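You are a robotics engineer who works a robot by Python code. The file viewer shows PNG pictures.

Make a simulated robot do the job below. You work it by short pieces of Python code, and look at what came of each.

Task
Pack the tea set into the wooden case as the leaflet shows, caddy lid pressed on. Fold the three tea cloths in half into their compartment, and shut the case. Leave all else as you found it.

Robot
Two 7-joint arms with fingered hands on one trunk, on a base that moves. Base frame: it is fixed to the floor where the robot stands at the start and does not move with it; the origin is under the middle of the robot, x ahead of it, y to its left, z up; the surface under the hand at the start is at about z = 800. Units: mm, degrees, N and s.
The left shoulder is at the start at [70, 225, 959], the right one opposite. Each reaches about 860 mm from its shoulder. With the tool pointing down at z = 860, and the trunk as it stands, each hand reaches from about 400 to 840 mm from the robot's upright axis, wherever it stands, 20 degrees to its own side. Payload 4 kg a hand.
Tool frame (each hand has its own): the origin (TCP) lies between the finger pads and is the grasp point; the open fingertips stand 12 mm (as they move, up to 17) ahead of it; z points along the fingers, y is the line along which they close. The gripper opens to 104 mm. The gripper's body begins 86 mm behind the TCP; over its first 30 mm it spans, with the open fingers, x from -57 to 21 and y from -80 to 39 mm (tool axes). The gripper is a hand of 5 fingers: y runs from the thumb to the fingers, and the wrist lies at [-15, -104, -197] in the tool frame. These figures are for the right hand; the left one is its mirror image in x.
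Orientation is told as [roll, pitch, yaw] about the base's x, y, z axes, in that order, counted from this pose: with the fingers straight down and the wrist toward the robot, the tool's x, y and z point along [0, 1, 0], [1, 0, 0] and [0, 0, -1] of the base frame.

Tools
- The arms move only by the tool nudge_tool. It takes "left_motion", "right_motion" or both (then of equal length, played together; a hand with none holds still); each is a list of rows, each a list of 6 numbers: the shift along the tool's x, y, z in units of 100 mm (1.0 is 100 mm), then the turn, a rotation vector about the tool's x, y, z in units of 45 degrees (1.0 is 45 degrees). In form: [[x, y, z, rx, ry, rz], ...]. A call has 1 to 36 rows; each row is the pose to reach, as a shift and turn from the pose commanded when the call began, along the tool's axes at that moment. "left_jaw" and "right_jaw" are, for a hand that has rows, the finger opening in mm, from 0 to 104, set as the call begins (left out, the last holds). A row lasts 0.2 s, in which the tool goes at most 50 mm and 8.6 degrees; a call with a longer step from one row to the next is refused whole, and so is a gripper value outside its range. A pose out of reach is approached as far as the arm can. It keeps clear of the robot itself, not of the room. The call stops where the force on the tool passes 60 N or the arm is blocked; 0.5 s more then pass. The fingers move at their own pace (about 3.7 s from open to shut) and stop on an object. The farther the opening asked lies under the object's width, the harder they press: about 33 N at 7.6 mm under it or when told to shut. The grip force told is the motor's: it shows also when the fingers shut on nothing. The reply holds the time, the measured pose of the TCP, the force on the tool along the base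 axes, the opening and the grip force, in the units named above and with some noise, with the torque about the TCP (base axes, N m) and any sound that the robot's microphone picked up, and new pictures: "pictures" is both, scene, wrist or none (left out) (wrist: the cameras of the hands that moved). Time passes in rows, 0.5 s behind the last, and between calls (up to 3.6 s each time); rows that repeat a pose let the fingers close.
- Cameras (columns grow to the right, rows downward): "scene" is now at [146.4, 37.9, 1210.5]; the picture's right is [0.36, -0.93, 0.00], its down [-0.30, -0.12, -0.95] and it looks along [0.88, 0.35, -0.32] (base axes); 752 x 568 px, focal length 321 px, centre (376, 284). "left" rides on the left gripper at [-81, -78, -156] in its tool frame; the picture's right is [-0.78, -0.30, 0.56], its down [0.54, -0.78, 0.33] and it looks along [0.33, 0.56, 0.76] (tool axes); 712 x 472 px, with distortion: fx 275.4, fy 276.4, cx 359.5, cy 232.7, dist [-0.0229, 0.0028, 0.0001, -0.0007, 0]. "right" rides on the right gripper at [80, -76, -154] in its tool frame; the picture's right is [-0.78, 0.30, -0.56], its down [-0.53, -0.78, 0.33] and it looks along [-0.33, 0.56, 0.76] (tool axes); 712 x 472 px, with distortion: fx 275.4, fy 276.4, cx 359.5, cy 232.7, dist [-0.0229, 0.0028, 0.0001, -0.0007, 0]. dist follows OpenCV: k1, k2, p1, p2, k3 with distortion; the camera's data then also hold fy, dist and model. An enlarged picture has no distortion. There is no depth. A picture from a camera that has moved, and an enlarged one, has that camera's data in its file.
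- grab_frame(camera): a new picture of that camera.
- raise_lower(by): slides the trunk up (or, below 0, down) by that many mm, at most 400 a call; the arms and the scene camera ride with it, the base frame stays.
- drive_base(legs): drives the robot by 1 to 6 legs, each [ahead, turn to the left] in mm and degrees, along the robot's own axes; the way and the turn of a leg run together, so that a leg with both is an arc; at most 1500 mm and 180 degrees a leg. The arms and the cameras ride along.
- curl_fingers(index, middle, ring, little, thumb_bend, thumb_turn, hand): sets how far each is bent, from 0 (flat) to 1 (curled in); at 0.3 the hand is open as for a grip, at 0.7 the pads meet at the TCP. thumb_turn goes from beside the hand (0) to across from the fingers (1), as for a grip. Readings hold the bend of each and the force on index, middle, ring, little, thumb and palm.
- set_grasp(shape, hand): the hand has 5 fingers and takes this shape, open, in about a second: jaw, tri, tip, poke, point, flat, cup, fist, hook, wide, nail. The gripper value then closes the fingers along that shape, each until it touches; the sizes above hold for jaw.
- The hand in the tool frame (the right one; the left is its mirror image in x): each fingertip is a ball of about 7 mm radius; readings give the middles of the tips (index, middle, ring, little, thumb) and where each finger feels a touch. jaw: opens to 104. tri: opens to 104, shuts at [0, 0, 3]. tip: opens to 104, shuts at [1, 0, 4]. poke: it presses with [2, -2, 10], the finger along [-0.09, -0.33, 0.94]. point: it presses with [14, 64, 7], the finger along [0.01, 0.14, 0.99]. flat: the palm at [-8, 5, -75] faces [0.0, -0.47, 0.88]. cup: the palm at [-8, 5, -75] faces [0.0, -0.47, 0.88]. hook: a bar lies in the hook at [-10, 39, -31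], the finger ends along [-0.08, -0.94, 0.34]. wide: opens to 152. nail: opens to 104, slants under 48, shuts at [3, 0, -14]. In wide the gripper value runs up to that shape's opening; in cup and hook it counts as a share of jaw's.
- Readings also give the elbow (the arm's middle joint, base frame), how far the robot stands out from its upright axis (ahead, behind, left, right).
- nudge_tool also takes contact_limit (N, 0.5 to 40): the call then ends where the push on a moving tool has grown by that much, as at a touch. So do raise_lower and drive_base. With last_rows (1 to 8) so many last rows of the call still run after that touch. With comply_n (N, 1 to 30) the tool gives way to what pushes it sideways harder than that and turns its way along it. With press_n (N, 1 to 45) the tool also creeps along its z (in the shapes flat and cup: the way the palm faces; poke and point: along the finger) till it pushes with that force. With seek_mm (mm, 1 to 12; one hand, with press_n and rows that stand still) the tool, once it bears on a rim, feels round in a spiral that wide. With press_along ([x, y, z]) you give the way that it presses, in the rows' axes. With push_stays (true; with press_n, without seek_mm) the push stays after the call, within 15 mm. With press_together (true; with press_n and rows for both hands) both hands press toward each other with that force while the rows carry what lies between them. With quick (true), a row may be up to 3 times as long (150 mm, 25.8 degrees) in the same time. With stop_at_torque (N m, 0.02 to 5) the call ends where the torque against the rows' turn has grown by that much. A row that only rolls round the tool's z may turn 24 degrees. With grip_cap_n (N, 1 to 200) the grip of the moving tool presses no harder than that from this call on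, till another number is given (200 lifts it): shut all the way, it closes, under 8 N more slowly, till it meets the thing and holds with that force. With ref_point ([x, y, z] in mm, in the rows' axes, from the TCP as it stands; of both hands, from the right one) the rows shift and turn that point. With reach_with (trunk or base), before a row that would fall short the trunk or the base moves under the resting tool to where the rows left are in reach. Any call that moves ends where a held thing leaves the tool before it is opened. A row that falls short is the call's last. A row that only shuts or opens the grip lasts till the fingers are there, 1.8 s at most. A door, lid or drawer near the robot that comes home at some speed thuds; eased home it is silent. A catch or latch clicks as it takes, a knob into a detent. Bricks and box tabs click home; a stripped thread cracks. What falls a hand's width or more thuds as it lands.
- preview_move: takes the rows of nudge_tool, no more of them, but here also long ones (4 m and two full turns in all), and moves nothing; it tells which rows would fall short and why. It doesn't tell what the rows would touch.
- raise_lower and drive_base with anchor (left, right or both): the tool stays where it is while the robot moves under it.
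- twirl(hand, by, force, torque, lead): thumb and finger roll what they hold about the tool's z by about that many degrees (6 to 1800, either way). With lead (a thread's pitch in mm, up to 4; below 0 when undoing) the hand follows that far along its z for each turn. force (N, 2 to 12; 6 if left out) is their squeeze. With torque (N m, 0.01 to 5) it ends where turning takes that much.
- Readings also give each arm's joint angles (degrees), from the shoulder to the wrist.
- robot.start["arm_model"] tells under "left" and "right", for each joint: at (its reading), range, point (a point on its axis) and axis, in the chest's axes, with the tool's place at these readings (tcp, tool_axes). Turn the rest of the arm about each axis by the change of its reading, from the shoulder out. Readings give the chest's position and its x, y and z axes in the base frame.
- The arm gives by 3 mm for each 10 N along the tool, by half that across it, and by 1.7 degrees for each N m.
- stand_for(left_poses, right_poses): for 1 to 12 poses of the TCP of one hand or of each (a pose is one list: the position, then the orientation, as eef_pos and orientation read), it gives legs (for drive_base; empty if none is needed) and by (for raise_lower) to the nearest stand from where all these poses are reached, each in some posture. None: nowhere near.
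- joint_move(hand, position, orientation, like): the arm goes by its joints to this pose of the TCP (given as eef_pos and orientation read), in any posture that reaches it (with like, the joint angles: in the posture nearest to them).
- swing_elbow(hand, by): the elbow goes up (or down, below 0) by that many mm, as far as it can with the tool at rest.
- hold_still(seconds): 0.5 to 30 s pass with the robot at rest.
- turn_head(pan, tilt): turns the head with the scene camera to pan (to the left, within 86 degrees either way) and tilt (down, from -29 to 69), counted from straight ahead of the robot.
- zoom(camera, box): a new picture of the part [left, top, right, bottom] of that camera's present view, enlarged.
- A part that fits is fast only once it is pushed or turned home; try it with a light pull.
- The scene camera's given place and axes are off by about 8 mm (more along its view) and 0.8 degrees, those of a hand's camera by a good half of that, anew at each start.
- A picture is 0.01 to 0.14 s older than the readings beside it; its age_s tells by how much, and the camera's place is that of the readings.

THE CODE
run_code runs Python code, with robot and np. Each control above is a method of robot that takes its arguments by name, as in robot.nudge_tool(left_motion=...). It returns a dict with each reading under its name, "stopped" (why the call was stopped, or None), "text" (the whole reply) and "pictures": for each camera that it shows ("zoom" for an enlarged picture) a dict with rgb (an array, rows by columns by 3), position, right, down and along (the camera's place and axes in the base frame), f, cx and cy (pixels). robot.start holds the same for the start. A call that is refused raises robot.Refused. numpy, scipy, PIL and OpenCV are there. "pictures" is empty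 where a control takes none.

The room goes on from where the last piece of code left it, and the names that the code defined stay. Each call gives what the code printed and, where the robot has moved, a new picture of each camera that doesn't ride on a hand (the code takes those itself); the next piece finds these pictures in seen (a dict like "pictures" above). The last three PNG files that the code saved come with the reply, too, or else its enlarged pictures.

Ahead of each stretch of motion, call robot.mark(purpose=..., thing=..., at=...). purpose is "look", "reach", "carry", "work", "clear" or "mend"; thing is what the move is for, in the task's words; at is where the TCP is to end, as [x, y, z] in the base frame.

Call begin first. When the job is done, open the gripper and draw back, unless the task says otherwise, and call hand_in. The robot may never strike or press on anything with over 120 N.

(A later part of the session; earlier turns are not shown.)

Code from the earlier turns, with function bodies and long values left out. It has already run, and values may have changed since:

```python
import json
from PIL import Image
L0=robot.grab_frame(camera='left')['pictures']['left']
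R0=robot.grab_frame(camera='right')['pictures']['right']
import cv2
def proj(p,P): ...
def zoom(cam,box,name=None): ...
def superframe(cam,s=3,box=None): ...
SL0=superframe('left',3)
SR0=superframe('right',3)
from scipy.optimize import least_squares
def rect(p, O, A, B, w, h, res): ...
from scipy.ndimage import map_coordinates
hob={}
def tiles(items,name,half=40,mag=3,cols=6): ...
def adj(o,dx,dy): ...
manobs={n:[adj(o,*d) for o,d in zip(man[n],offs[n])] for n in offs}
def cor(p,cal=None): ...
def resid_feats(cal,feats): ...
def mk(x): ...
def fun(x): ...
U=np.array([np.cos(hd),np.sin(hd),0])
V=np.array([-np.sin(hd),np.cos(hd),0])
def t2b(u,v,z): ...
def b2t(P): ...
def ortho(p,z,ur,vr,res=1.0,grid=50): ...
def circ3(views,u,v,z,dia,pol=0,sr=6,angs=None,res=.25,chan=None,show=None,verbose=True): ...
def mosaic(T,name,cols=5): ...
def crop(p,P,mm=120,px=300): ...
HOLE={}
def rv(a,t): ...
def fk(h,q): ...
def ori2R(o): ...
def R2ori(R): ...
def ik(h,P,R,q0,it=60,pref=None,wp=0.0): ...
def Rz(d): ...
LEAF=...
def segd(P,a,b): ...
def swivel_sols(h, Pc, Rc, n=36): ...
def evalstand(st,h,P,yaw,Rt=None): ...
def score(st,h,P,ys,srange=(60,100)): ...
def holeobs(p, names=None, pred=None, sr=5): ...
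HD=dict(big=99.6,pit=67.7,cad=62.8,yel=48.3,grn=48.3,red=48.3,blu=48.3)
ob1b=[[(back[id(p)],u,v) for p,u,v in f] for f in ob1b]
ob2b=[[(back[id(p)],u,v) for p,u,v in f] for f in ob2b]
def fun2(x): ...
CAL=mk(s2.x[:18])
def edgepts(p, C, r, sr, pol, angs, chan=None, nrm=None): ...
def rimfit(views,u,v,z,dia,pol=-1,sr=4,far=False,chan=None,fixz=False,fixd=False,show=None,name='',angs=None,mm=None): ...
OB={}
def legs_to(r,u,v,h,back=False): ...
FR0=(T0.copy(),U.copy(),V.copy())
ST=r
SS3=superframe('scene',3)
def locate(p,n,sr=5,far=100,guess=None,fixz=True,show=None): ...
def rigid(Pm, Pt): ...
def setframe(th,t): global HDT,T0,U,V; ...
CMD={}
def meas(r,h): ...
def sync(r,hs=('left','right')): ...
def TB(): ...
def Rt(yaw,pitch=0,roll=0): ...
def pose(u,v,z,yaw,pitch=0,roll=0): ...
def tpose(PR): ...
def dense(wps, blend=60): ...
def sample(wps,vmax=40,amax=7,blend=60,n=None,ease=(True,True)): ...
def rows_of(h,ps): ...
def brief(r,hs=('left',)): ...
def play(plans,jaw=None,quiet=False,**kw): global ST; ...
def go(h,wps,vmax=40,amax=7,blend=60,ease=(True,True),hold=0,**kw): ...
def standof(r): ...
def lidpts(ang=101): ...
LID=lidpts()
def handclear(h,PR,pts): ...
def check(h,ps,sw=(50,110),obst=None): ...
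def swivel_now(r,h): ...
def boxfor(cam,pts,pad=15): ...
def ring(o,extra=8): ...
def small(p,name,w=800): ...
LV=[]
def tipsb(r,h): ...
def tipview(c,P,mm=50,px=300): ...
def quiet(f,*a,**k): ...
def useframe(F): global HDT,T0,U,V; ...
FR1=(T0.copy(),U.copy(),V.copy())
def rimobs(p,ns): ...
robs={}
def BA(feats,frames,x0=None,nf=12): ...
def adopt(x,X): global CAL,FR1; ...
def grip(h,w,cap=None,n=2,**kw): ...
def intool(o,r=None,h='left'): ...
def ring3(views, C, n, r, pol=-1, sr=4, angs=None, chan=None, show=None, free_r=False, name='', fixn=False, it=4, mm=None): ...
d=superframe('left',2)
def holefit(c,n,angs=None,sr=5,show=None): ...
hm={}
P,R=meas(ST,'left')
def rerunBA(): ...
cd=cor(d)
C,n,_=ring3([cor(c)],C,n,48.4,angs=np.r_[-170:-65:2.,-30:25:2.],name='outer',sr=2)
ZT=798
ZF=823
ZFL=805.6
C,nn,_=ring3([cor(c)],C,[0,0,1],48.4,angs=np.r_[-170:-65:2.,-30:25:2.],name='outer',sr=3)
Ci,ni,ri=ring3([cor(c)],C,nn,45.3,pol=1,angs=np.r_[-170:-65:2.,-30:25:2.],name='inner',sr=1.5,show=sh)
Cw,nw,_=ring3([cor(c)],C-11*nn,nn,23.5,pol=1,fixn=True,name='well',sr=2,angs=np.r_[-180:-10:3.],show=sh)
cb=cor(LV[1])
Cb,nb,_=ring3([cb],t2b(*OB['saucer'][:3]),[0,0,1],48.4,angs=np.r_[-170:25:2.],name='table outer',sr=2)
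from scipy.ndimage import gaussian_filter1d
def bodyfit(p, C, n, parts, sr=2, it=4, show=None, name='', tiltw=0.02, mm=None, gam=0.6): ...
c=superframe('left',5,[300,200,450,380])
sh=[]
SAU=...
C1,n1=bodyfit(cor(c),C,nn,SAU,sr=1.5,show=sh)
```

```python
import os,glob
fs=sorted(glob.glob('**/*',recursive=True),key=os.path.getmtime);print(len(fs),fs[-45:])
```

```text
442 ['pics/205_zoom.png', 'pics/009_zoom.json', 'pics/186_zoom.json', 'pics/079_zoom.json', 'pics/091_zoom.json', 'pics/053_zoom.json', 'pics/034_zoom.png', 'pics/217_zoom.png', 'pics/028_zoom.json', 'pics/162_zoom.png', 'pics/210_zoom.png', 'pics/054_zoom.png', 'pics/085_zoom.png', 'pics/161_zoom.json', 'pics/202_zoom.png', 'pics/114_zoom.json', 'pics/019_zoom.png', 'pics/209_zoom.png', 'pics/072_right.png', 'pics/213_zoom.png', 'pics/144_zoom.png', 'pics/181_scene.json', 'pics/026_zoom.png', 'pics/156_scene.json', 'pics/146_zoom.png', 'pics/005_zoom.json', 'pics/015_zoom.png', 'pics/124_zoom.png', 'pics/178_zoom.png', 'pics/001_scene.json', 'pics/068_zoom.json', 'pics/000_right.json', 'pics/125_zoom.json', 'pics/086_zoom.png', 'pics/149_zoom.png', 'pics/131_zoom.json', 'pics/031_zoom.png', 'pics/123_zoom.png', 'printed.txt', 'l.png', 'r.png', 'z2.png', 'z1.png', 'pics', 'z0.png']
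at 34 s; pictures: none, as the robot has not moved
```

```python
for f in sorted(glob.glob('pics/*_left.json'))[-6:]: print(f,json.load(open(f))['position'])
print(json.load(open(sorted(glob.glob('pics/*_zoom.json'))[-1])))
def loadpic(f,cam):
    j=json.load(open(f+'.json'));p={k:(np.array(v) if isinstance(v,list) else v) for k,v in j.items()};p['rgb']=np.array(Image.open(f+'.png').convert('RGB'));p['cam']=cam;return p
print([ (os.path.basename(f)[:3],os.path.basename(f)[4:6],round(json.load(open(f)).get('f',0))) for f in sorted(glob.glob('pics/*.json'))[-42:]])
```

```text
pics/190_left.json [510.4, -203.9, 973.4]
pics/195_left.json [509.7, -203.7, 973.0]
pics/199_left.json [509.7, -203.7, 973.0]
pics/204_left.json [963.0, 347.9, 1030.5]
pics/215_left.json [963.0, 347.9, 1030.5]
pics/218_left.json [963.0, 347.9, 1030.5]
{'position': [963.0, 347.9, 1030.5], 'right': [0.0497, -0.8289, -0.5573], 'down': [-0.9295, 0.1658, -0.3294], 'along': [0.3655, 0.5344, -0.7622], 'f': 1354.7, 'cx': 91.2, 'cy': -342.9, 'age_s': 0.116}
[('179', 'zo', 531), ('180', 'zo', 527), ('181', 'sc', 321), ('182', 'zo', 566), ('183', 'zo', 2011), ('184', 'le', 275), ('185', 'zo', 1096), ('186', 'zo', 1095), ('187', 'zo', 1088), ('190', 'le', 275), ('191', 'zo', 541), ('192', 'zo', 537), ('193', 'sc', 321), ('195', 'le', 275), ('196', 'zo', 541), ('197', 'zo', 537), ('198', 'sc', 321), ('199', 'le', 275), ('200', 'zo', 818), ('201', 'zo', 812), ('202', 'zo', 2680), ('204', 'le', 275), ('205', 'zo', 530), ('206', 'zo', 533), ('207', 'zo', 530), ('208', 'zo', 538), ('209', 'zo', 544), ('210', 'zo', 538), ('211', 'zo', 527), ('212', 'zo', 531), ('213', 'zo', 527), ('214', 'sc', 321), ('215', 'le', 275), ('216', 'zo', 818), ('217', 'zo', 812), ('218', 'le', 275), ('219', 'zo', 1368), ('220', 'zo', 1365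), ('221', 'zo', 1358), ('222', 'zo', 1364), ('223', 'zo', 1360), ('224', 'zo', 1355)]
at 34 s; pictures: none, as the robot has not moved
```

```python
def merge(fs,cam,F=826.2,box=(300,200,450,380)):
    g=[loadpic(f,cam) for f in fs];s=F/275.4;ow,oh=int((box[2]-box[0])*s),int((box[3]-box[1])*s);cx=(359.5-box[0])*s;cy=(232.7-box[1])*s
    acc=np.zeros((oh,ow,3));wt=np.zeros((oh,ow))
    for z in g:
        k=F/z['f'];M=np.array([[k,0,cx-k*z['cx']+(k-1)*.5],[0,k,cy-k*z['cy']+(k-1)*.5]]);w=cv2.warpAffine(np.ones(z['rgb'].shape[:2],np.float32),M,(ow,oh))**8
        acc+=cv2.warpAffine(z['rgb'],M,(ow,oh),flags=cv2.INTER_CUBIC)*w[...,None];wt+=w
    return dict(g[0],rgb=(acc/np.maximum(wt,1e-6)[...,None]).astype(np.uint8),f=F,cx=cx,cy=cy)
pa=merge(['pics/200_zoom','pics/201_zoom'],'left');pb=merge(['pics/216_zoom','pics/217_zoom'],'left')
ga,gb=[cv2.equalizeHist(cv2.cvtColor(p['rgb'],cv2.COLOR_RGB2GRAY)) for p in (pa,pb)]
Image.fromarray(np.hstack([pa['rgb'],pb['rgb'],np.dstack([ga,gb,gb])])).save('z0.png')
Rg=Rt(-80.0,0.2,-0.1);Pg=np.array(json.load(open('pics/199_left.json'))['position'])-Rg@np.array([-81,-78,-156.])
Pg2=np.array(json.load(open('pics/215_left.json'))['position'])-R@np.array([-81,-78,-156.]);print(Pg2-P)
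C0,n0=bodyfit(cor(pa),Pg+Rg@[1,2,0],[0,0,1],SAU,sr=1.5);print(Rg.T@(C0-Pg))
C0,n0=bodyfit(cor(pb),C1,n1,SAU,sr=1.5);print(R.T@(C0-Pg2))
```

```text
[ 0.3 -0.1 -1.3]
 c [368.8 136.9 821.3] tilt u,v [ 1.2 -0.6] med 0.08 in 0.86 n 243 sd [0.1 0.3 0.4]
[ 1.4 -1.1 -4.7]
 c [501.1 987.6 875.9] tilt u,v [-1.9  1. ] med 0.10 in 0.79 n 251 sd [0.2 0.2 0.4]
[ 1.9  0.6 -1.5]
at 34 s; pictures: z0.png
```

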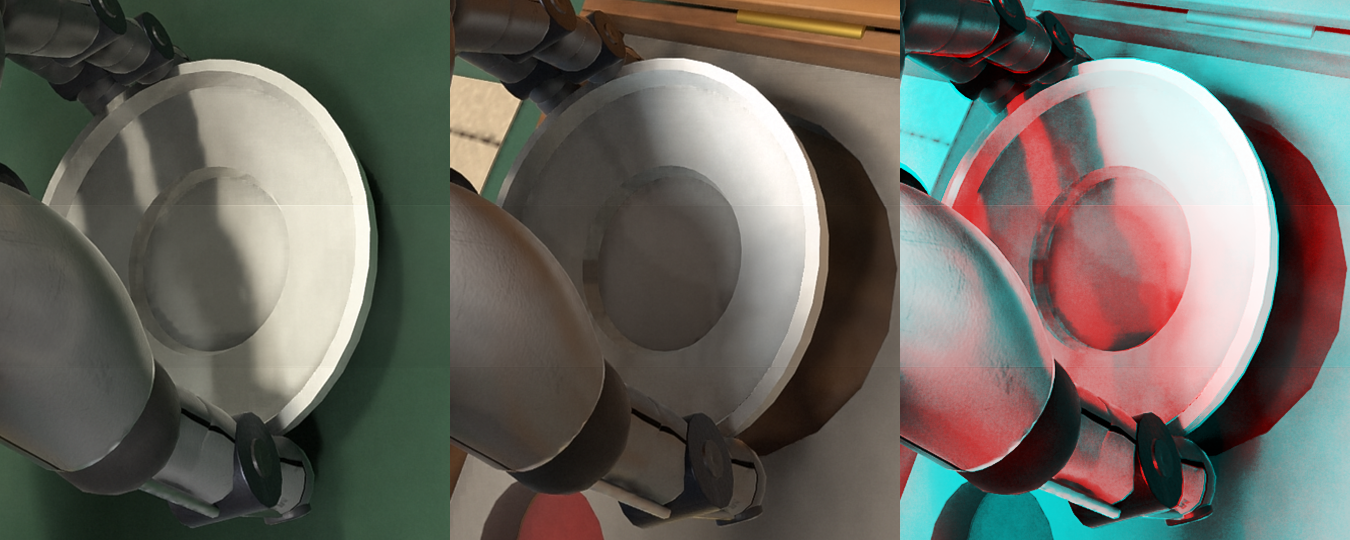

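```python
p0=merge(['pics/191_zoom','pics/192_zoom'],'left');sh=[]
SAU=[(0,48.4,-1,np.r_[-85:-50:1.,-20:25:1.],None),(0,45.3,1,np.r_[-175:-50:1.5],None),(-11.4,23.5,1,np.r_[-190:-90:3.],None)]
Pg0=np.array(json.load(open('pics/190_left.json'))['position'])-Rg@np.array([-81,-78,-156.])-R.T@(Pg2-P)@Rg.T
Pg=Pg-Rg@(R.T@(Pg2-P))
C0,n0=bodyfit(cor(p0),t2b(*OB['saucer'][:3]),[0,0,1],SAU,sr=1.5,show=sh,tiltw=.3);print(Rg.T@(C0-Pg0))
for g in ([1,2,0],[0,-1,-5]):
    C0,n0=bodyfit(cor(pa),Pg+Rg@g,[0,0,1],SAU,sr=1.5,show=sh if g[0] else None,tiltw=.3);print(Rg.T@(C0-Pg))
for g in ([1,2,0],[0,-1,-5]):
    C0,n0=bodyfit(cor(c),P+R@g,[0,0,1],SAU,sr=1.5,tiltw=.3);print(R.T@(C0-P))
mosaic(sh,'z0.png',2)
```

```text
c [369.6 137.4 817.6] tilt u,v [0.4 0.5] med 0.10 in 0.85 n 158 sd [0.1 0.3 0.4]
[ 1.4 -1.4  0.7]
 c [369.2 136.4 820.3] tilt u,v [1.1 0. ] med 0.10 in 0.75 n 171 sd [0.1 0.5 0.7]
[ 1.5 -0.4 -2.4]
 c [369.2 136.4 820.4] tilt u,v [1.1 0. ] med 0.11 in 0.75 n 169 sd [0.1 0.5 0.7]
[ 1.5 -0.4 -2.5]
 c [501.  987.2 876.6] tilt u,v [-1.5  1.2] med 0.14 in 0.69 n 178 sd [0.3 0.3 0.6]
[ 1.5  0.5 -0.9]
 c [502.2 990.7 873.3] tilt u,v [ 0.4 -2.8] med 0.20 in 0.71 n 181 sd [0.2 0.2 0.5]
[3.  3.8 2.4]
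at 34 s; pictures: z0.png
```

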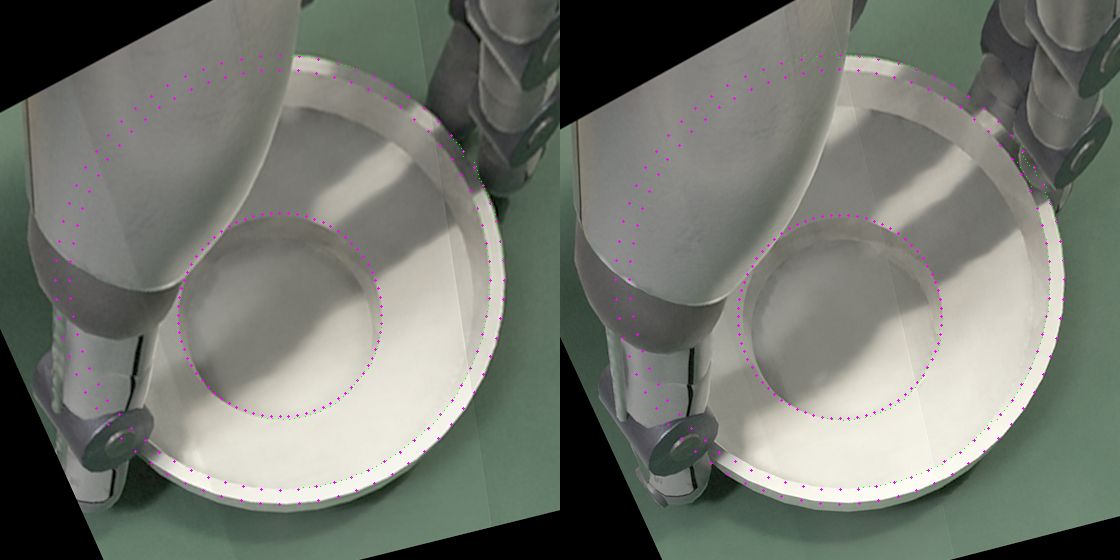

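```python
SAU=[(0,48.4,-1,np.r_[-85:-55:1.,-22:-3:.7],None),(0,45.3,1,np.r_[-175:-55:1.5],None),(-11.4,23.5,1,np.r_[-190:-90:3.],None)]
C0,n0=bodyfit(cor(c),P+R@[1.3,-.3,-2.8],[0,0,1],SAU,sr=1.2,tiltw=.3);print(R.T@(C0-P))
off=np.array([1.3,-0.3,-2.8]);Rp=Rt(45)
def tcp_for(u,v,z,off,Rp): P=t2b(u,v,z)-Rp@off;return (P,Rp)
bias=CMD['left'][0]-P;bias[2]=0;print('bias',bias)
Pp=t2b(504.1,991.6,0)-Rp@off;Pp[2]=0;Pp=Pp+bias*.5
r=go('left',[(Pp+[0,0,862],Rp),(Pp+[0,0,843],Rp)],vmax=15,blend=10)
e=superframe('left',3,[290,190,480,400]);sh=[];P,R=meas(ST,'left')
C0,n0=bodyfit(cor(e),P+R@off,[0,0,1],SAU,sr=1.2,tiltw=.3);print(R.T@(C0-P));holefit(cor(e),'big',np.arange(-150,-60,2.));small(e,'z0.png',570)
```

```text
c [502.1 990.3 873.4] tilt u,v [ 0.2 -1.4] med 0.13 in 0.78 n 159 sd [0.2 0.3 0.6]
[2.8 3.5 2.3]
bias [0.1 0.8 0. ]
L tcp [504.9 991.2 842.9   0.2   0.1  45. ] F [3.4, -1.1, 0.4] w 87.5 g 10.2 ff [5.7, 4.4, 0.1, 0.0, 10.1, 0.1] elb [ 234.  843. 1275.] q [  78.  118. -143.   67.   61.  -15.   94.]
t 34.8 stopped: None ["left joints allow a turn about the tool's z of: [10.0, -80.0]"] chest z 1258.4
 c [504.3 992.9 843.2] tilt u,v [-2.2  0.9] med 0.10 in 0.75 n 159 sd [0.2 0.3 0.5]
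[ 1.6  0.8 -0.3]
big c [504.3 990.3 823. ] dia 98.7 med 0.11 in 1.00 n 34
at 35 s; pictures: scene, z0.png
```

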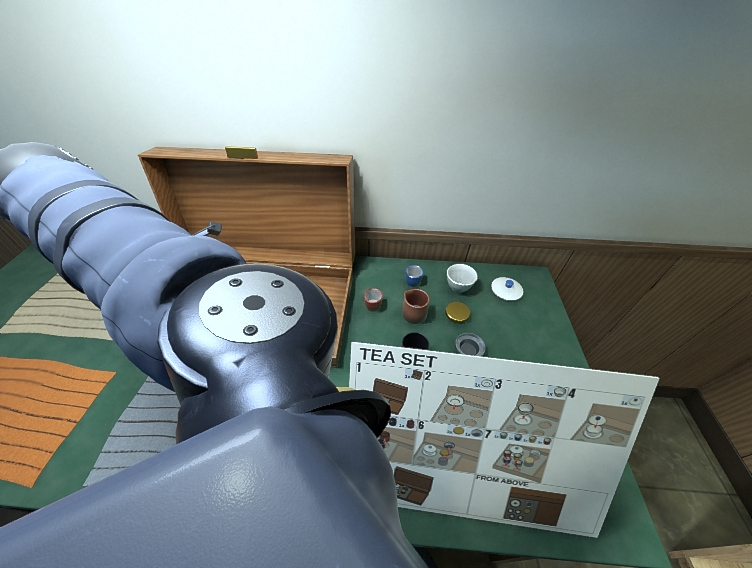

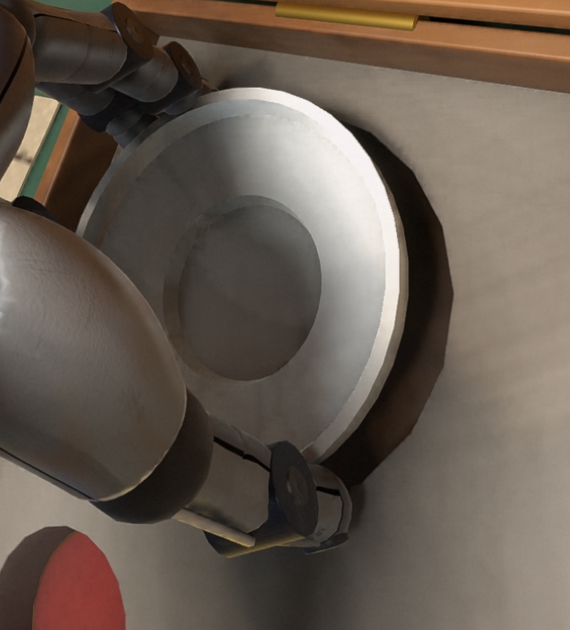

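```python
Pc=CMD['left'][0]+(-0.4*U-0.5*V);Pc[2]=828
r=go('left',[(Pc,Rp)],vmax=2.5,contact_limit=5,ease=(False,False));print(r['left_fingertips'])
e=superframe('left',3,[290,190,480,400]);small(e,'z0.png',570)
```

```text
L tcp [503.8 990.9 828.4   0.2   0.1  45.1] F [3.2, 0.4, -2.5] w 88.1 g 10.3 ff [6.8, 4.5, 0.1, 0.0, 10.8, 0.0] elb [ 234.  843. 1261.] q [  82.  118. -147.   65.   59.  -15.   95.]
t 36.7 stopped: None ["left joints allow a turn about the tool's z of: [10.0, -80.0]"] chest z 1258.4
[[-9.5, 50.6, 4.1], [8.6, 50.9, 4.0], [24.8, -4.8, -66.1], [37.0, -5.8, -71.4], [0.1, -52.8, 3.6]]
at 37 s; pictures: scene, z0.png
```

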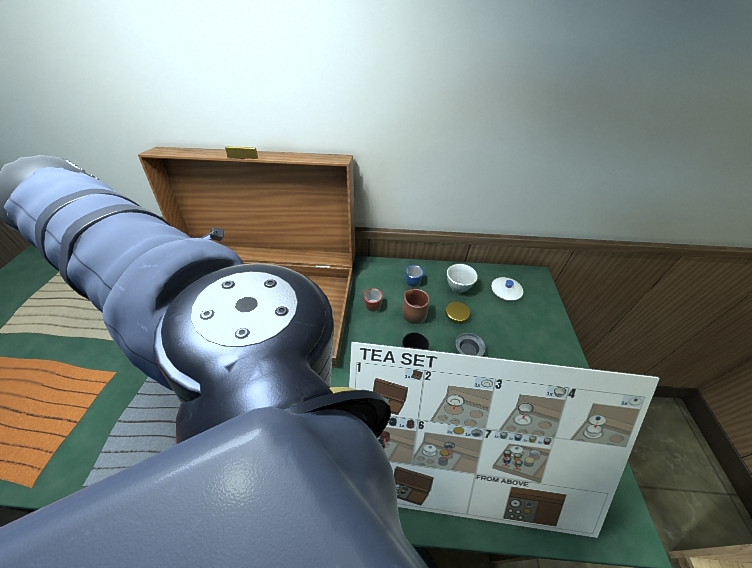

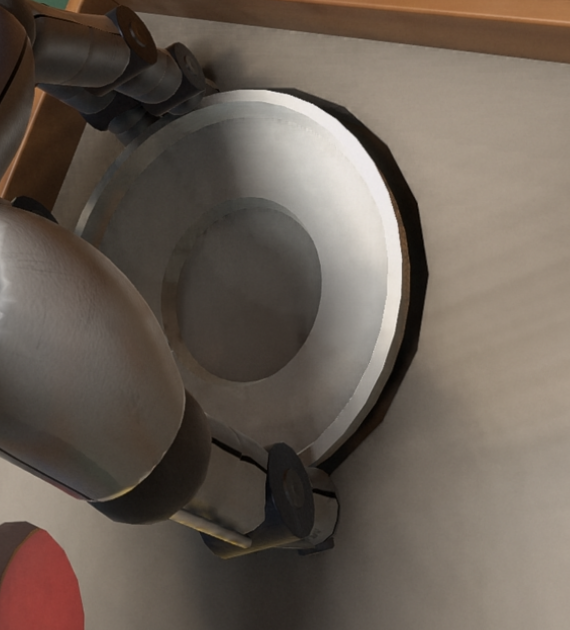

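```python
Pc=CMD['left'][0].copy();Pc[2]=821
r=go('left',[(Pc,Rp)],vmax=1.5,contact_limit=5,ease=(False,False));print(r['left_fingertips'])
e=superframe('left',3,[290,190,480,400]);small(e,'z0.png',570)
```

```text
L tcp [504.1 990.  825.3   0.1   0.1  45.1] F [-1.3, 0.8, 1.5] w 88.1 g 10.0 ff [7.5, 4.4, 0.1, 0.1, 11.0, 0.0] elb [ 226.  848. 1252.] q [  86.  120. -146.   64.   60.  -17.   90.]
t 38.3 stopped: stopped in row 5 (left hand): the force on the tool changed by as much as was asked; the commanded pose now lies on the row's line, as far along as the tool got ["left joints allow a turn about the tool's z of: [10.0, -80.0]", "stopped in row 5 (left hand): the force on the tool changed by as much as was asked; the commanded pose now lies on the row's line, as far along as the tool got"] chest z 1259.0
[[-9.5, 50.6, 4.1], [9.2, 49.6, 3.9], [24.8, -4.8, -66.1], [37.0, -5.8, -71.4], [0.1, -52.8, 3.6]]
at 38 s; pictures: scene, z0.png
```

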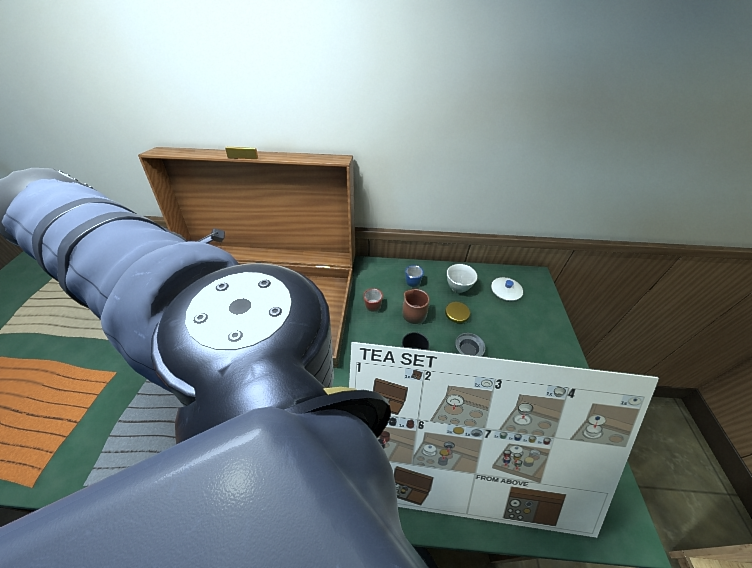

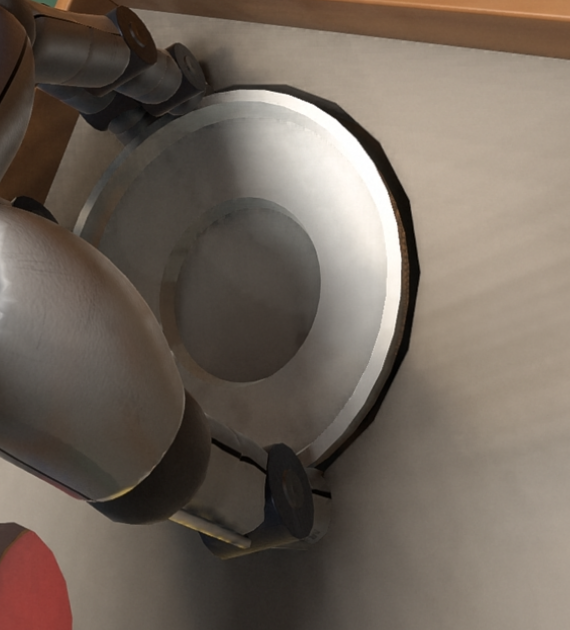

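```python
robot.mark(purpose="clear", thing="saucer", at=list(t2b(490,975,915)))
r=grip('left',101,n=1)
u,v,z=tpose(CMD['left'])[:3]
r=go('left',[pose(u,v,865,45),pose(u-14,v-14,915,40)],vmax=30,blend=20)
e=superframe('left',3,[290,190,600,472]);e['fr']=1;ce=cor(e);sh=[]
SAUT=[(0,48.4,-1,np.r_[-85:60:1.5],None),(0,45.3,1,np.r_[-175:175:2.],None),(-11.4,23.5,1,np.r_[-250:-90:3.],None)]
Cs,ns=bodyfit(ce,t2b(504.1,991.3,825.8),[0,0,1],SAUT,sr=1.5,tiltw=.1,show=sh)
for n_ in ('pit','yel'): holefit(ce,n_)
small(e,'z0.png',620);mosaic(sh,'z1.png',1)
```

```text
L tcp [504.1 987.4 825.5  -0.1  -0.2  44.7] F [-6.6, -4.3, 2.4] w 90.1 g 0.1 ff [3.8, 8.1, 0.1, 0.0, 5.3, 0.0] elb [ 222.  850. 1250.] q [  87.  121. -146.   65.   57.  -18.   91.]
t 43.8 stopped: None ["left joints allow a turn about the tool's z of: [10.0, -80.0]"] chest z 1259.0
[[-9.0, 49.8, 5.0], [10.3, 57.6, 3.9], [25.2, -6.6, -55.2], [36.9, -8.4, -62.1], [-0.5, -53.7, 1.9]]
L tcp [490.9 976.2 913.6  -0.2   0.   40.1] F [-1.2, 0.1, -1.5] w 90.8 g 0.1 ff [2.5, 0.1, 0.0, 0.1, 2.5, 0.0] elb [ 192.  856. 1332.] q [  65.  129. -125.   81.   64.  -18.   83.]
t 45.7 stopped: None ["left joints allow a turn about the tool's z of: [50.0, -100.0]"] chest z 1259.0
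 c [503.6 990.  830.4] tilt u,v [0.4 2.1] med 0.45 in 0.44 n 234 sd [0.1 0.1 0.3]
pit c [519.4 869.5 822.9] dia 68.5 med 0.10 in 1.00 n 94
yel c [406.9 946.6 823. ] dia 48.8 med 0.10 in 1.00 n 120
at 47 s; pictures: scene, z0.png, z1.png
```

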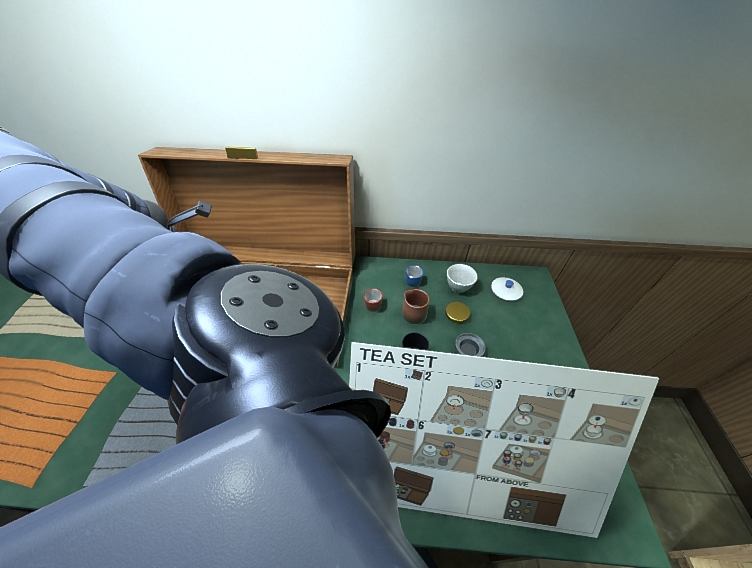

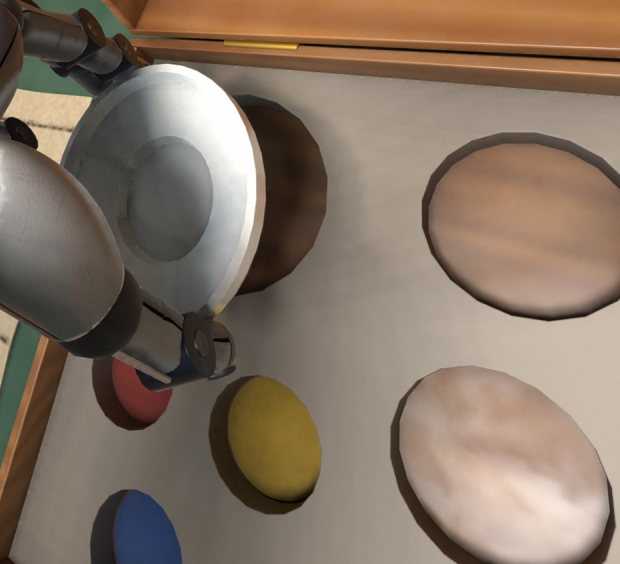

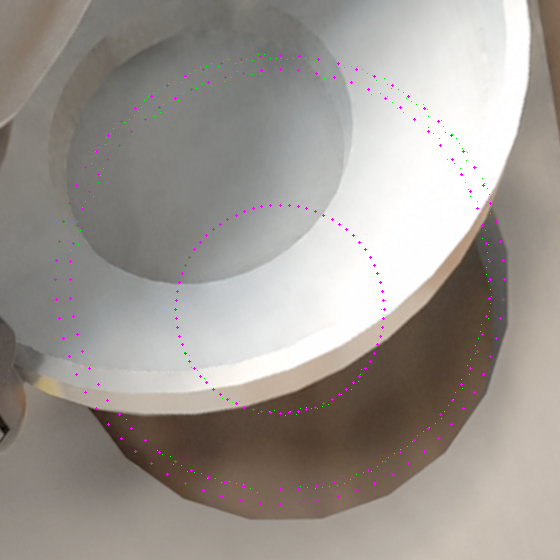

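```python
print(ST['text'])
P,R=meas(ST,'left');sh=[]
c=superframe('left',4,[290,190,460,390])
best=None
for tl in (5,12,20):
  n0=R@np.array([np.sin(np.radians(tl)),0,-np.cos(np.radians(tl))])
  C0,n0=bodyfit(cor(c),P+R@[1.5,-1,-1],n0,SAU,sr=3,tiltw=.005,show=sh,it=6);print(R.T@(C0-P),(R.T@n0).round(2)*100)
mosaic([cv2.resize(s_,(400,400)) for s_ in sh],'z0.png',3)
```

```text
time_s: 45.7
left_eef_pos: [986.0, 448.8, 913.6]
left_orientation: [-0.2, 0.0, 19.5]
left_force: [-1.2, 0.1, -1.5]
left_wrist_torque: [0.07, -0.02, -0.16]
left_gripper_width: 90.8
left_grasp_force: 0.1
left_shape: tri
left_bend: [0.36, 0.31, 0.95, 0.96, 0.38, 0.98]
left_finger forces: [2.5, 0.1, 0.0, 0.1, 2.5, 0.0]
left_fingertips: [[-8.4, 49.9, 5.3], [9.2, 57.4, 4.5], [25.2, -6.6, -55.2], [36.9, -8.4, -62.1], [-1.8, -56.1, 2.0]]
left_touch: [[-6.8, 43.3, -2.5], -, -, -, [-1.0, -49.1, -5.2]]
left_joint angles: [64.7, 129.0, -125.2, 80.6, 63.5, -17.8, 83.4]
left_elbow: [664.0, 441.0, 1332.0]
right_eef_pos: [282.1, -314.8, 1476.7]
right_orientation: [-0.1, -0.1, -77.6]
right_force: [-1.1, -0.3, -0.4]
right_wrist_torque: [0.03, -0.11, 0.1]
right_gripper_width: 103.6
right_grasp_force: 0.1
right_shape: jaw
right_bend: [0.3, 0.3, 0.3, 0.3, 0.3, 0.97]
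right_finger forces: [0.0, 0.0, 0.1, 0.0, 0.0, 0.0]
right_fingertips: [[6.4, 57.6, 3.5], [-11.3, 58.4, 3.5], [-28.0, 58.8, -0.7], [-42.7, 57.1, -18.8], [0.2, -59.3, 2.4]]
right_joint angles: [129.2, 10.0, -71.1, 58.0, -98.8, 107.5, -132.9]
right_elbow: [20.0, -144.0, 1472.0]
left joints allow a turn about the tool's z of: [50.0, -100.0]
trunk travel left (down, up): [-754.0, 186.0]
robot x, y, heading: [209.8, 226.9, -77.9]
stands out: [620.0, 270.0, 880.0, 340.0]
chest position: [208.0, 225.6, 1259.0]
chest axes: [[0.2171, -0.9762, -0.0001], [0.9762, 0.2171, -0.0005], [0.0005, 0.0, 1.0]]
head pan, tilt: [62.0, 47.9]
 c [488.4 979.4 908.9] tilt u,v [-4.8 -0.7] med 0.20 in 0.73 n 134 sd [0.3 0.3 0.6]
[4.1 0.2 4.6] [   4.   -7. -100.]
 c [486.3 975.4 914.6] tilt u,v [-9.6  9.4] med 0.27 in 0.63 n 150 sd [0.3 0.3 0.7]
[ 2.4 -3.9 -1. ] [ 23.  -2. -97.]
 c [484.9 972.9 917.4] tilt u,v [-13.4  15.2] med 0.37 in 0.57 n 146 sd [0.3 0.3 0.6]
[ 1.3 -6.7 -3.8] [ 35.  -1. -94.]
at 50 s; pictures: z0.png
```

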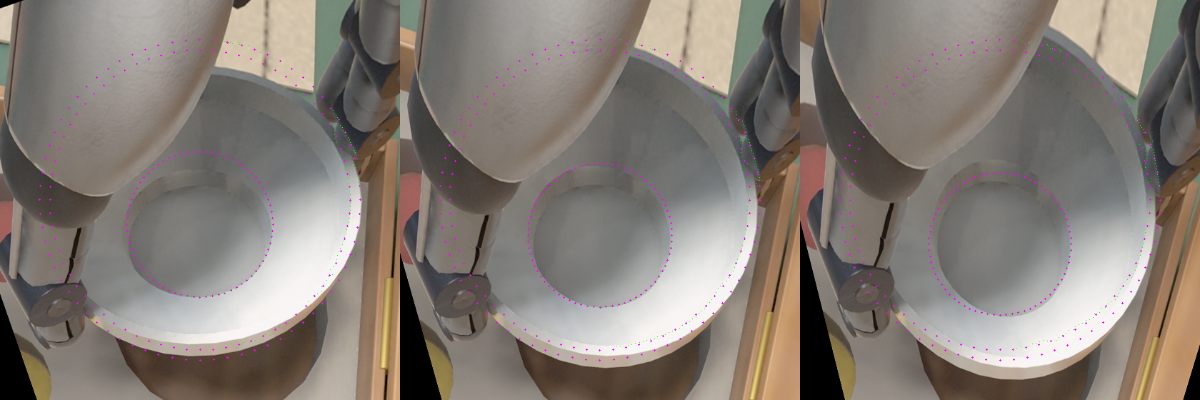

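```python
robot.mark(purpose="mend", thing="saucer", at=list(t2b(507,991,834)))
off=np.array([2.0,-2.5,0]);Rp=Rt(45);Pp=t2b(504.1,991.3,0)-Rp@off;Pp[2]=0
r=go('left',[(Pp+[0,0,875],Rp),(Pp+[0,0,856],Rp)],vmax=18,blend=15,ease=(True,False),quiet=True)
r=go('left',[(Pp+[0,0,834],Rp)],vmax=4,contact_limit=5,ease=(False,False));print(r['left_fingertips'],r['left_touch'])
e=superframe('left',3,[290,190,480,400]);small(e,'z0.png',570)
```

```text
L tcp [508.6 992.7 836.7   0.1  -0.6  45. ] F [0.5, -1.8, 0.5] w 89.4 g 0.0 ff [1.4, 3.1, 0.0, 0.0, 1.4, 0.0] elb [ 227.  847. 1260.] q [  84.  120. -144.   65.   60.  -17.   90.]
t 54.3 stopped: stopped in row 6 (left hand): the force on the tool changed by as much as was asked; the commanded pose now lies on the row's line, as far along as the tool got ["left joints allow a turn about the tool's z of: [10.0, -80.0]", "stopped in row 6 (left hand): the force on the tool changed by as much as was asked; the commanded pose now lies on the row's line, as far along as the tool got"] chest z 1259.0
[[-7.7, 50.7, 4.9], [9.2, 57.4, 4.5], [25.2, -6.6, -55.2], [36.9, -8.4, -62.1], [-2.5, -55.8, 1.3]] [[-7.2, 44.0, -4.0], [12.4, 59.6, 10.9], None, None, [-1.9, -49.0, -3.3]]
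at 55 s; pictures: scene, z0.png
```

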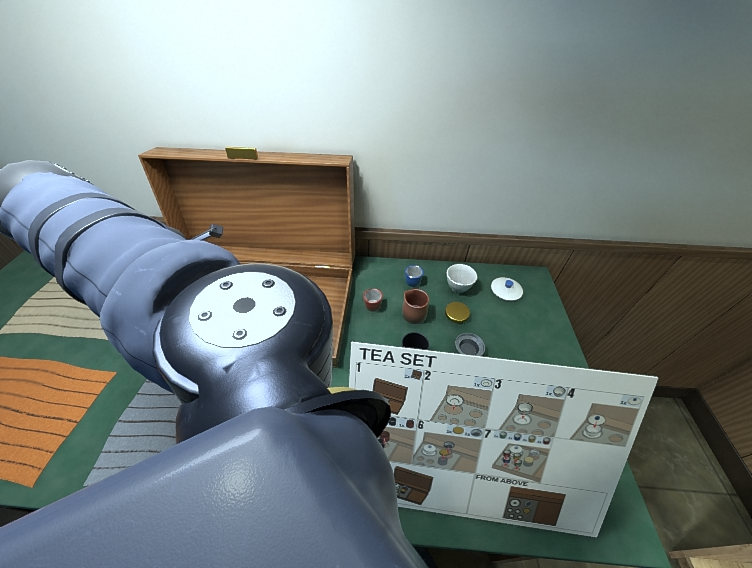

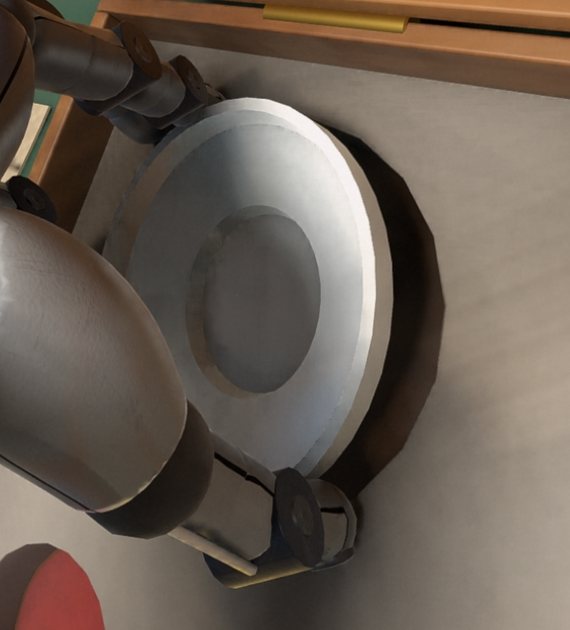

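```python
r=robot.curl_fingers(thumb_bend=0.27,index=0.33,hand='left');ST=r;brief(r);print(r['left_fingertips'],r['left_touch'],r['left_bend'])
e=superframe('left',3,[290,190,480,400]);small(e,'z0.png',570)
```

```text
L tcp [507.5 992.4 836.8   0.2  -0.5  45. ] F [1.7, -0.1, 2.1] w 104.0 g 1.5 ff [0.0, 2.5, 0.0, 0.0, 0.0, 0.0] elb [ 226.  848. 1260.] q [  84.  120. -144.   65.   60.  -17.   90.]
t 58.5 stopped: None  chest z 1259.0
[[-7.9, 51.6, 4.8], [8.2, 58.1, 4.0], [25.2, -6.6, -55.2], [36.9, -8.4, -62.1], [1.5, -66.3, -1.4]] [None, [11.5, 61.1, 10.9], None, None, None] [0.35, 0.3, 0.95, 0.96, 0.36, 0.99]
at 59 s; pictures: scene, z0.png
```

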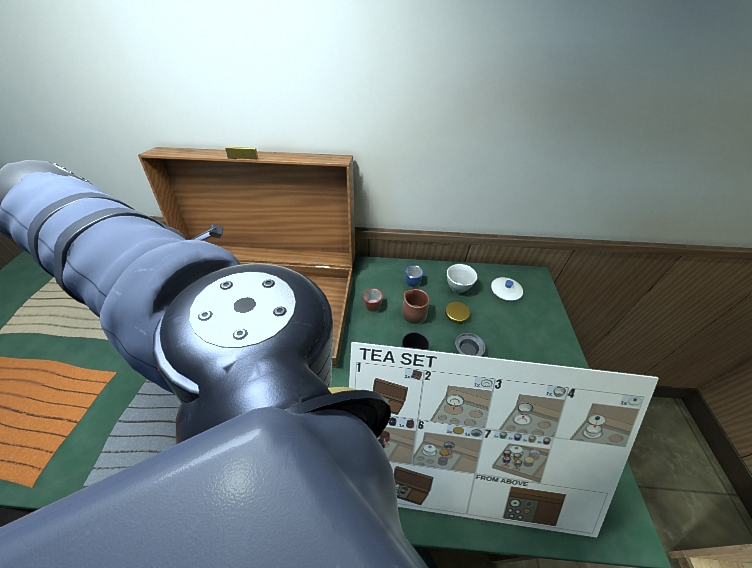

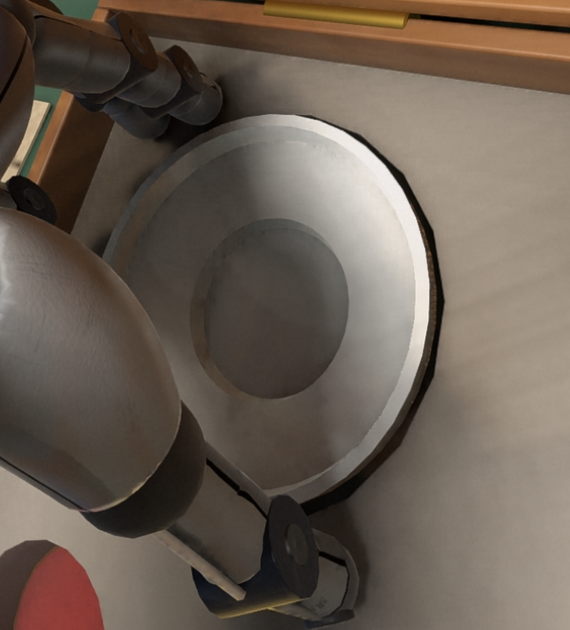

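```python
# shift the common height gauge by +2.7 mm
def shiftz(dz):
    global ZT,ZF,ZFL
    for cam,p in (('left',SL0),('right',SR0),('scene',SS3)):
        CAL[cam][:3]+=dz*np.array([p['right'][2],p['down'][2],p['along'][2]])
    for n in OB: OB[n][2]+=dz
    for n in HOLE: HOLE[n][2]+=dz
    ZT+=dz;ZF+=dz;ZFL+=dz
shiftz(2.6);LEAF[:,2]+=5;LID[:,2]+=5;print(CAL,ZT,ZF,ZFL)
robot.mark(purpose="reach", thing="bowl", at=list(t2b(*OB['bowl'][:2],850)))
sync(ST,['left']);u,v,z=tpose(CMD['left'])[:3]
r=go('left',[pose(u-1,v-1,870,45),pose(u-25,v-30,920,35)],vmax=30,blend=20,jaw=102);print(r['left_fingertips'])
e=superframe('left',3,[290,190,600,472]);e['fr']=1;ce=cor(e);sh=[]
SAUT=[(0,48.4,-1,np.r_[-85:-5:1.5],None),(0,45.3,1,np.r_[-230:-5:2.],None),(-11.4,23.5,1,np.r_[-250:-90:3.],None)]
Cs,ns=bodyfit(ce,t2b(504.1,991.3,828.4),[0,0,1],SAUT,sr=1.5,tiltw=.1,show=sh)
for n_ in ('pit','yel'): holefit(ce,n_)
mosaic(sh,'z1.png',1)
```

```text
{'scene': array([-3.5, -2.8, -3.9,  0.6,  0.7,  0.1]), 'left': array([-3. , -2.3, -9.5, -0.1, -0.1, -0.6]), 'right': array([ -3.3,  -0.4, -13.8,   0.1,  -0.1,   0.2])} 800.6 825.6 808.2
L tcp [482.4 963.2 919.3  -0.4   0.3  34.7] F [0.5, 1.2, 0.9] w 97.0 g 0.1 ff [0.0, 0.0, 0.1, 0.0, 0.1, 0.0] elb [ 184.  856. 1343.] q [  62.  131. -124.   84.   62.  -14.   81.]
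t 60.8 stopped: None ["left joints allow a turn about the tool's z of: [90.0, -110.0]"] chest z 1259.0
[[-8.8, 57.4, 3.6], [7.9, 58.0, 4.1], [25.2, -6.6, -55.2], [36.9, -8.4, -62.1], [-0.6, -59.6, 2.4]]
 c [504.8 992.5 827.7] tilt u,v [-0.4  0.4] med 0.09 in 0.86 n 210 sd [0.1 0.1 0.3]
pit c [518.7 870.2 825.5] dia 68.5 med 0.10 in 1.00 n 120
yel c [406.3 947.2 825.6] dia 48.8 med 0.10 in 1.00 n 100
at 61 s; pictures: scene, z1.png
```

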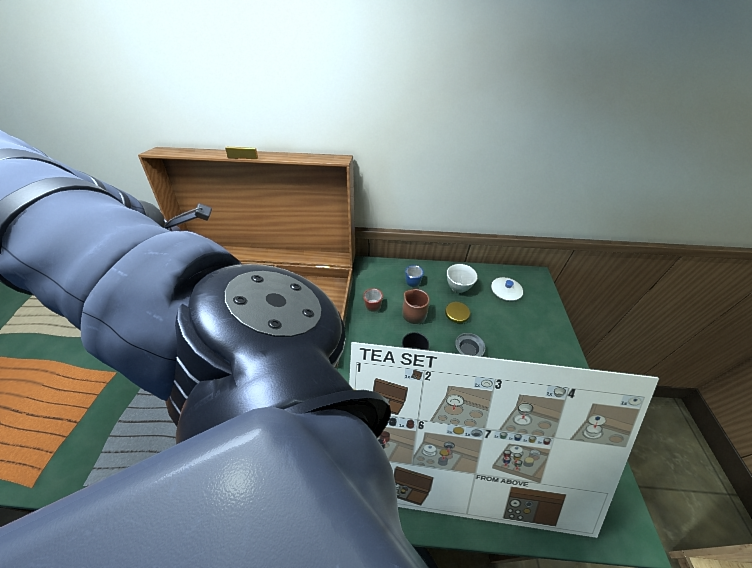

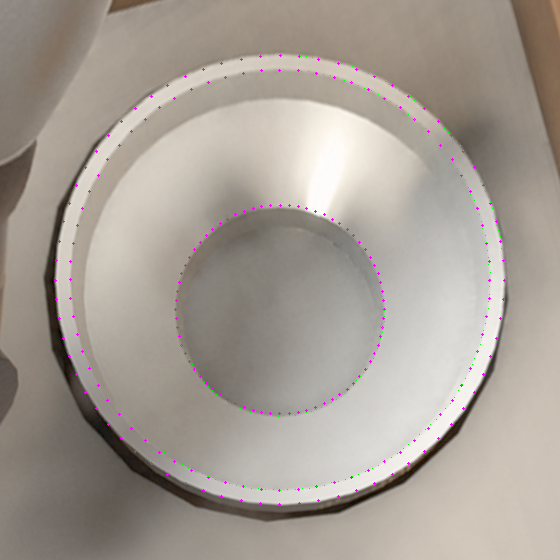

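```python
SAUC=np.array([504.8,992.4,828.2])
u,v=OB['bowl'][:2]
w=[pose(440,760,940,10),pose(460,420,945,-35),pose(u,v,930,-45),pose(u,v,895,-45)]
ps=sample([CMD['left']]+w,vmax=45,amax=7.5,blend=[0,120,120,25,0]);check('left',ps)
r=play({'left':ps},jaw=102);print(swivel_now(r,'left'))
e=superframe('left',3,[290,190,600,472]);ce=cor(e);sh=[]
o=rimfit([ce],*OB['bowl'],sr=3,fixz=True,far=95,name='bowl',show=sh)
small(e,'z0.png',620)
```

```text
rows 20 hand clear 50 (row 10) arm by swivel {60: 135, 80: 118, 100: 90} reach 315 511
L tcp [570.8 277.2 899.4  -0.3  -0.3 -45.2] F [-0.9, 2.5, 0.4] w 97.0 g 0.0 ff [0.1, 0.0, 0.0, 0.0, 0.0, 0.0] elb [ 388.  625. 1214.] q [ 70.  71. -92.  82.  61. -36.  40.]
t 65.2 stopped: None ["left joints allow a turn about the tool's z of: [10.0, -130.0]"] chest z 1258.3
(np.float64(78.0), 122)
bowl c [572.1 276.8 853.6] dia 79.2 med 0.10 in 0.90 n 60
at 65 s; pictures: scene, z0.png
```

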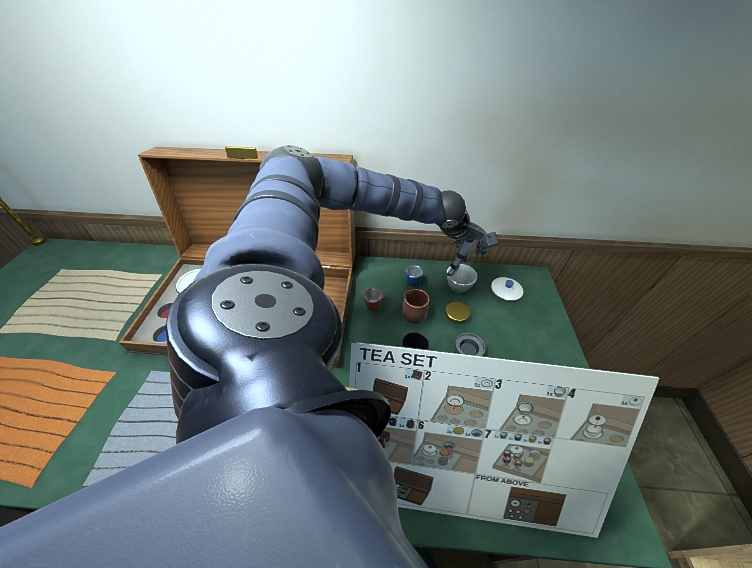

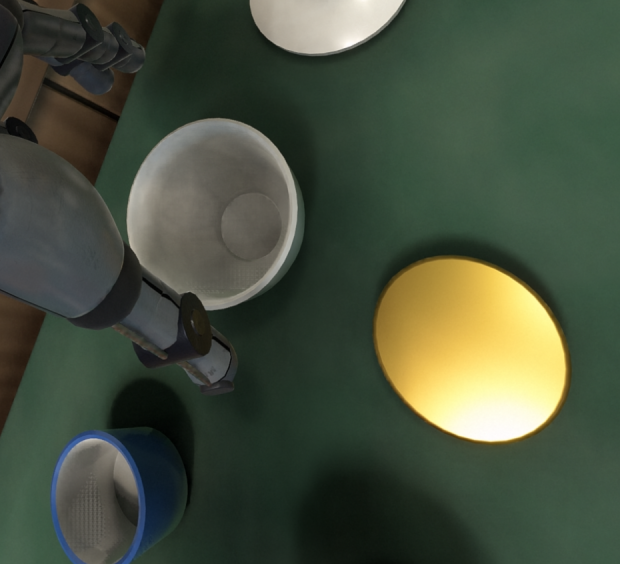

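```python
def camR(p): 
    u_,_,vt=np.linalg.svd(np.c_[p['right'],p['down'],p['along']]);return u_@vt
MOUNT={}
for h,p in (('left',L0),('right',R0)):
    P,R=meas(robot.start,h);MOUNT[h]=(R.T@(p['position']-P),R.T@camR(p))
print(MOUNT['left'][0])
def toolof(p):
    o,M=MOUNT[p['cam']];R=camR(p)@M.T;return (np.array(p['position'])-R@o,R)
def now(h):
    g=dict(robot.grab_frame(camera=h)['pictures'][h],cam=h);return toolof(g)
print(tpose(toolof(e)),tpose(now('left')))
sh=[];ce=cor(e)
o=rimfit([ce],*OB['bowl'],sr=2,fixz=True,far=75,name='bowl',show=sh)
o=rimfit([ce,cor(SS3)],*OB['bowl'],sr=2,far=75,name='bowl',show=sh)
locate(ce,'blue',show=sh);rimfit([ce],*OB['gold'],sr=3,fixz=True,chan=(1,0,0),name='gold',show=sh)
mosaic(sh,'z0.png',5)
```

```text
[ -81.3  -77.6 -154.7]
[570.8 277.3 899.4  -0.2  -0.3 -45.2] [570.8 277.3 899.4  -0.2  -0.3 -45.2]
bowl c [571.9 276.9 853.6] dia 79.5 med 0.03 in 0.96 n 46
bowl c [572.3 277.  853.2] dia 79.5 med 0.10 in 0.98 n 97
blue c [581.1 404.  843.7] dia 47.2 med 0.04 in 1.00 n 48
gold c [475.3 289.6 816.2] dia 59.0 med 0.10 in 0.98 n 119
at 65 s; pictures: z0.png
```

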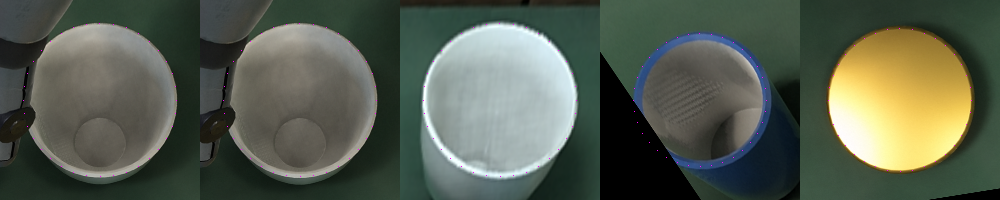

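```python
def play(plans,jaw=None,quiet=False,**kw):
    global ST
    a=dict(kw)
    for h,ps in plans.items():
        a[h+'_motion']=rows_of(h,ps)
        j=jaw.get(h) if isinstance(jaw,dict) else jaw
        if j is not None: a[h+'_jaw']=float(j)
    r=robot.nudge_tool(**a);ST=r
    for h,ps in plans.items():
        P,R=meas(r,h)
        if 'comply_n' in kw or 'seek_mm' in kw: CMD[h]=(P,R)
        elif 'press_n' in kw: CMD[h]=(P,ps[-1][1])
        elif r['stopped']:
            X,sl=dense([CMD[h]]+list(ps),0);k=np.argmin(np.linalg.norm(X[:,:3]-P,axis=1));CMD[h]=(X[k,:3],sl(min(X[k,3],len(ps))).as_matrix())
        elif np.linalg.norm(P-ps[-1][0])>2.5 and np.linalg.norm(r[h+'_force'])<6: CMD[h]=(P,R)
        else: CMD[h]=ps[-1]
    if not quiet: brief(r,list(plans))
    return r
def brief(r,hs=('left',)):
    for h in hs:
        print(h[0].upper(),'tcp',tpose(meas(r,h)),'F(uvz)',TB().T@r[h+'_force'],'w',r[h+'_gripper_width'],'g',r[h+'_grasp_force'],'ff',r[h+'_finger forces'],'elb',b2t(r[h+'_elbow']).round(),'q',np.array(r[h+'_joint angles']).round())
    keep=[l for l in r['text'].split('\n') if not l.startswith(('left_','right_','time_s','trunk travel','robot x','stands out','chest ','head pan','left joints allow','right joints allow','stopped in'))]
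    print('t',r['time_s'],'stopped:',(r['stopped'] or '')[:90],keep if keep else '','chest z',r['chest position'][2])
def grip(h,w,cap=None,n=2,**kw):
    if cap is not None: kw['grip_cap_n']=cap
    r=play({h:[CMD[h]]*n},jaw=w,**kw);print(r[h+'_fingertips'],r.get(h+'_touch'));return r
OB['bowl']=np.array([572.1,276.9,853.5,79.5])
Rg=Rt(-45);P=t2b(572.1,276.9,850)+Rg@[-.8,-.5,0]
r=go('left',[(P,Rg)],vmax=16)
robot.mark(purpose="carry", thing="bowl", at=list(t2b(*SAUC[:2],862)))
r=grip('left',62,cap=10)
c=superframe('left',4,[290,190,460,390]);P,R=meas(ST,'left');sh=[]
BOWL=[(0,39.75,-1,np.r_[-100:-58:1.,-25:-5:.7],None),(0,37.3,1,np.r_[-175:-58:1.5],None)]
C0,n0=bodyfit(cor(c),t2b(*OB['bowl'][:3]),[0,0,1],BOWL,sr=3,tiltw=.3,show=sh);print(R.T@(C0-P));mosaic(sh,'z0.png',1)
```

```text
L tcp [571.1 277.3 849.7   0.    0.1 -45.1] F(uvz) [-2.   2.  -1.9] w 97.0 g 0.2 ff [0.1, 0.1, 0.0, 0.0, 0.0, 0.0] elb [ 388.  608. 1194.] q [ 64.  67. -93.  77.  58. -30.  43.]
t 66.9 stopped:   chest z 1258.3
L tcp [571.2 277.1 849.6   0.1   0.1 -45.1] F(uvz) [-2.2  2.2 -1.3] w 77.9 g 9.8 ff [3.2, 2.2, 0.0, 0.0, 5.4, 0.0] elb [ 388.  608. 1194.] q [ 64.  67. -93.  77.  58. -30.  43.]
t 68.0 stopped: stopped in row 2 (left hand): the held thing left the tool; the commanded pose is now the   chest z 1258.3
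[[-8.5, 40.8, 3.6], [9.4, 41.8, 4.2], [24.6, -6.9, -59.2], [35.6, -7.9, -65.7], [0.1, -43.6, 4.4]] [[-7.4, 36.4, -0.3], [6.9, 37.0, 2.4], None, None, [-1.2, -39.2, -5.1]]
 c [558.4 279.7 870.1] tilt u,v [6.  1.9] med 0.11 in 0.82 n 139 sd [0.8 0.7 1.5]
[ -7.1 -10.9 -20.5]
at 68 s; pictures: scene, z0.png
```

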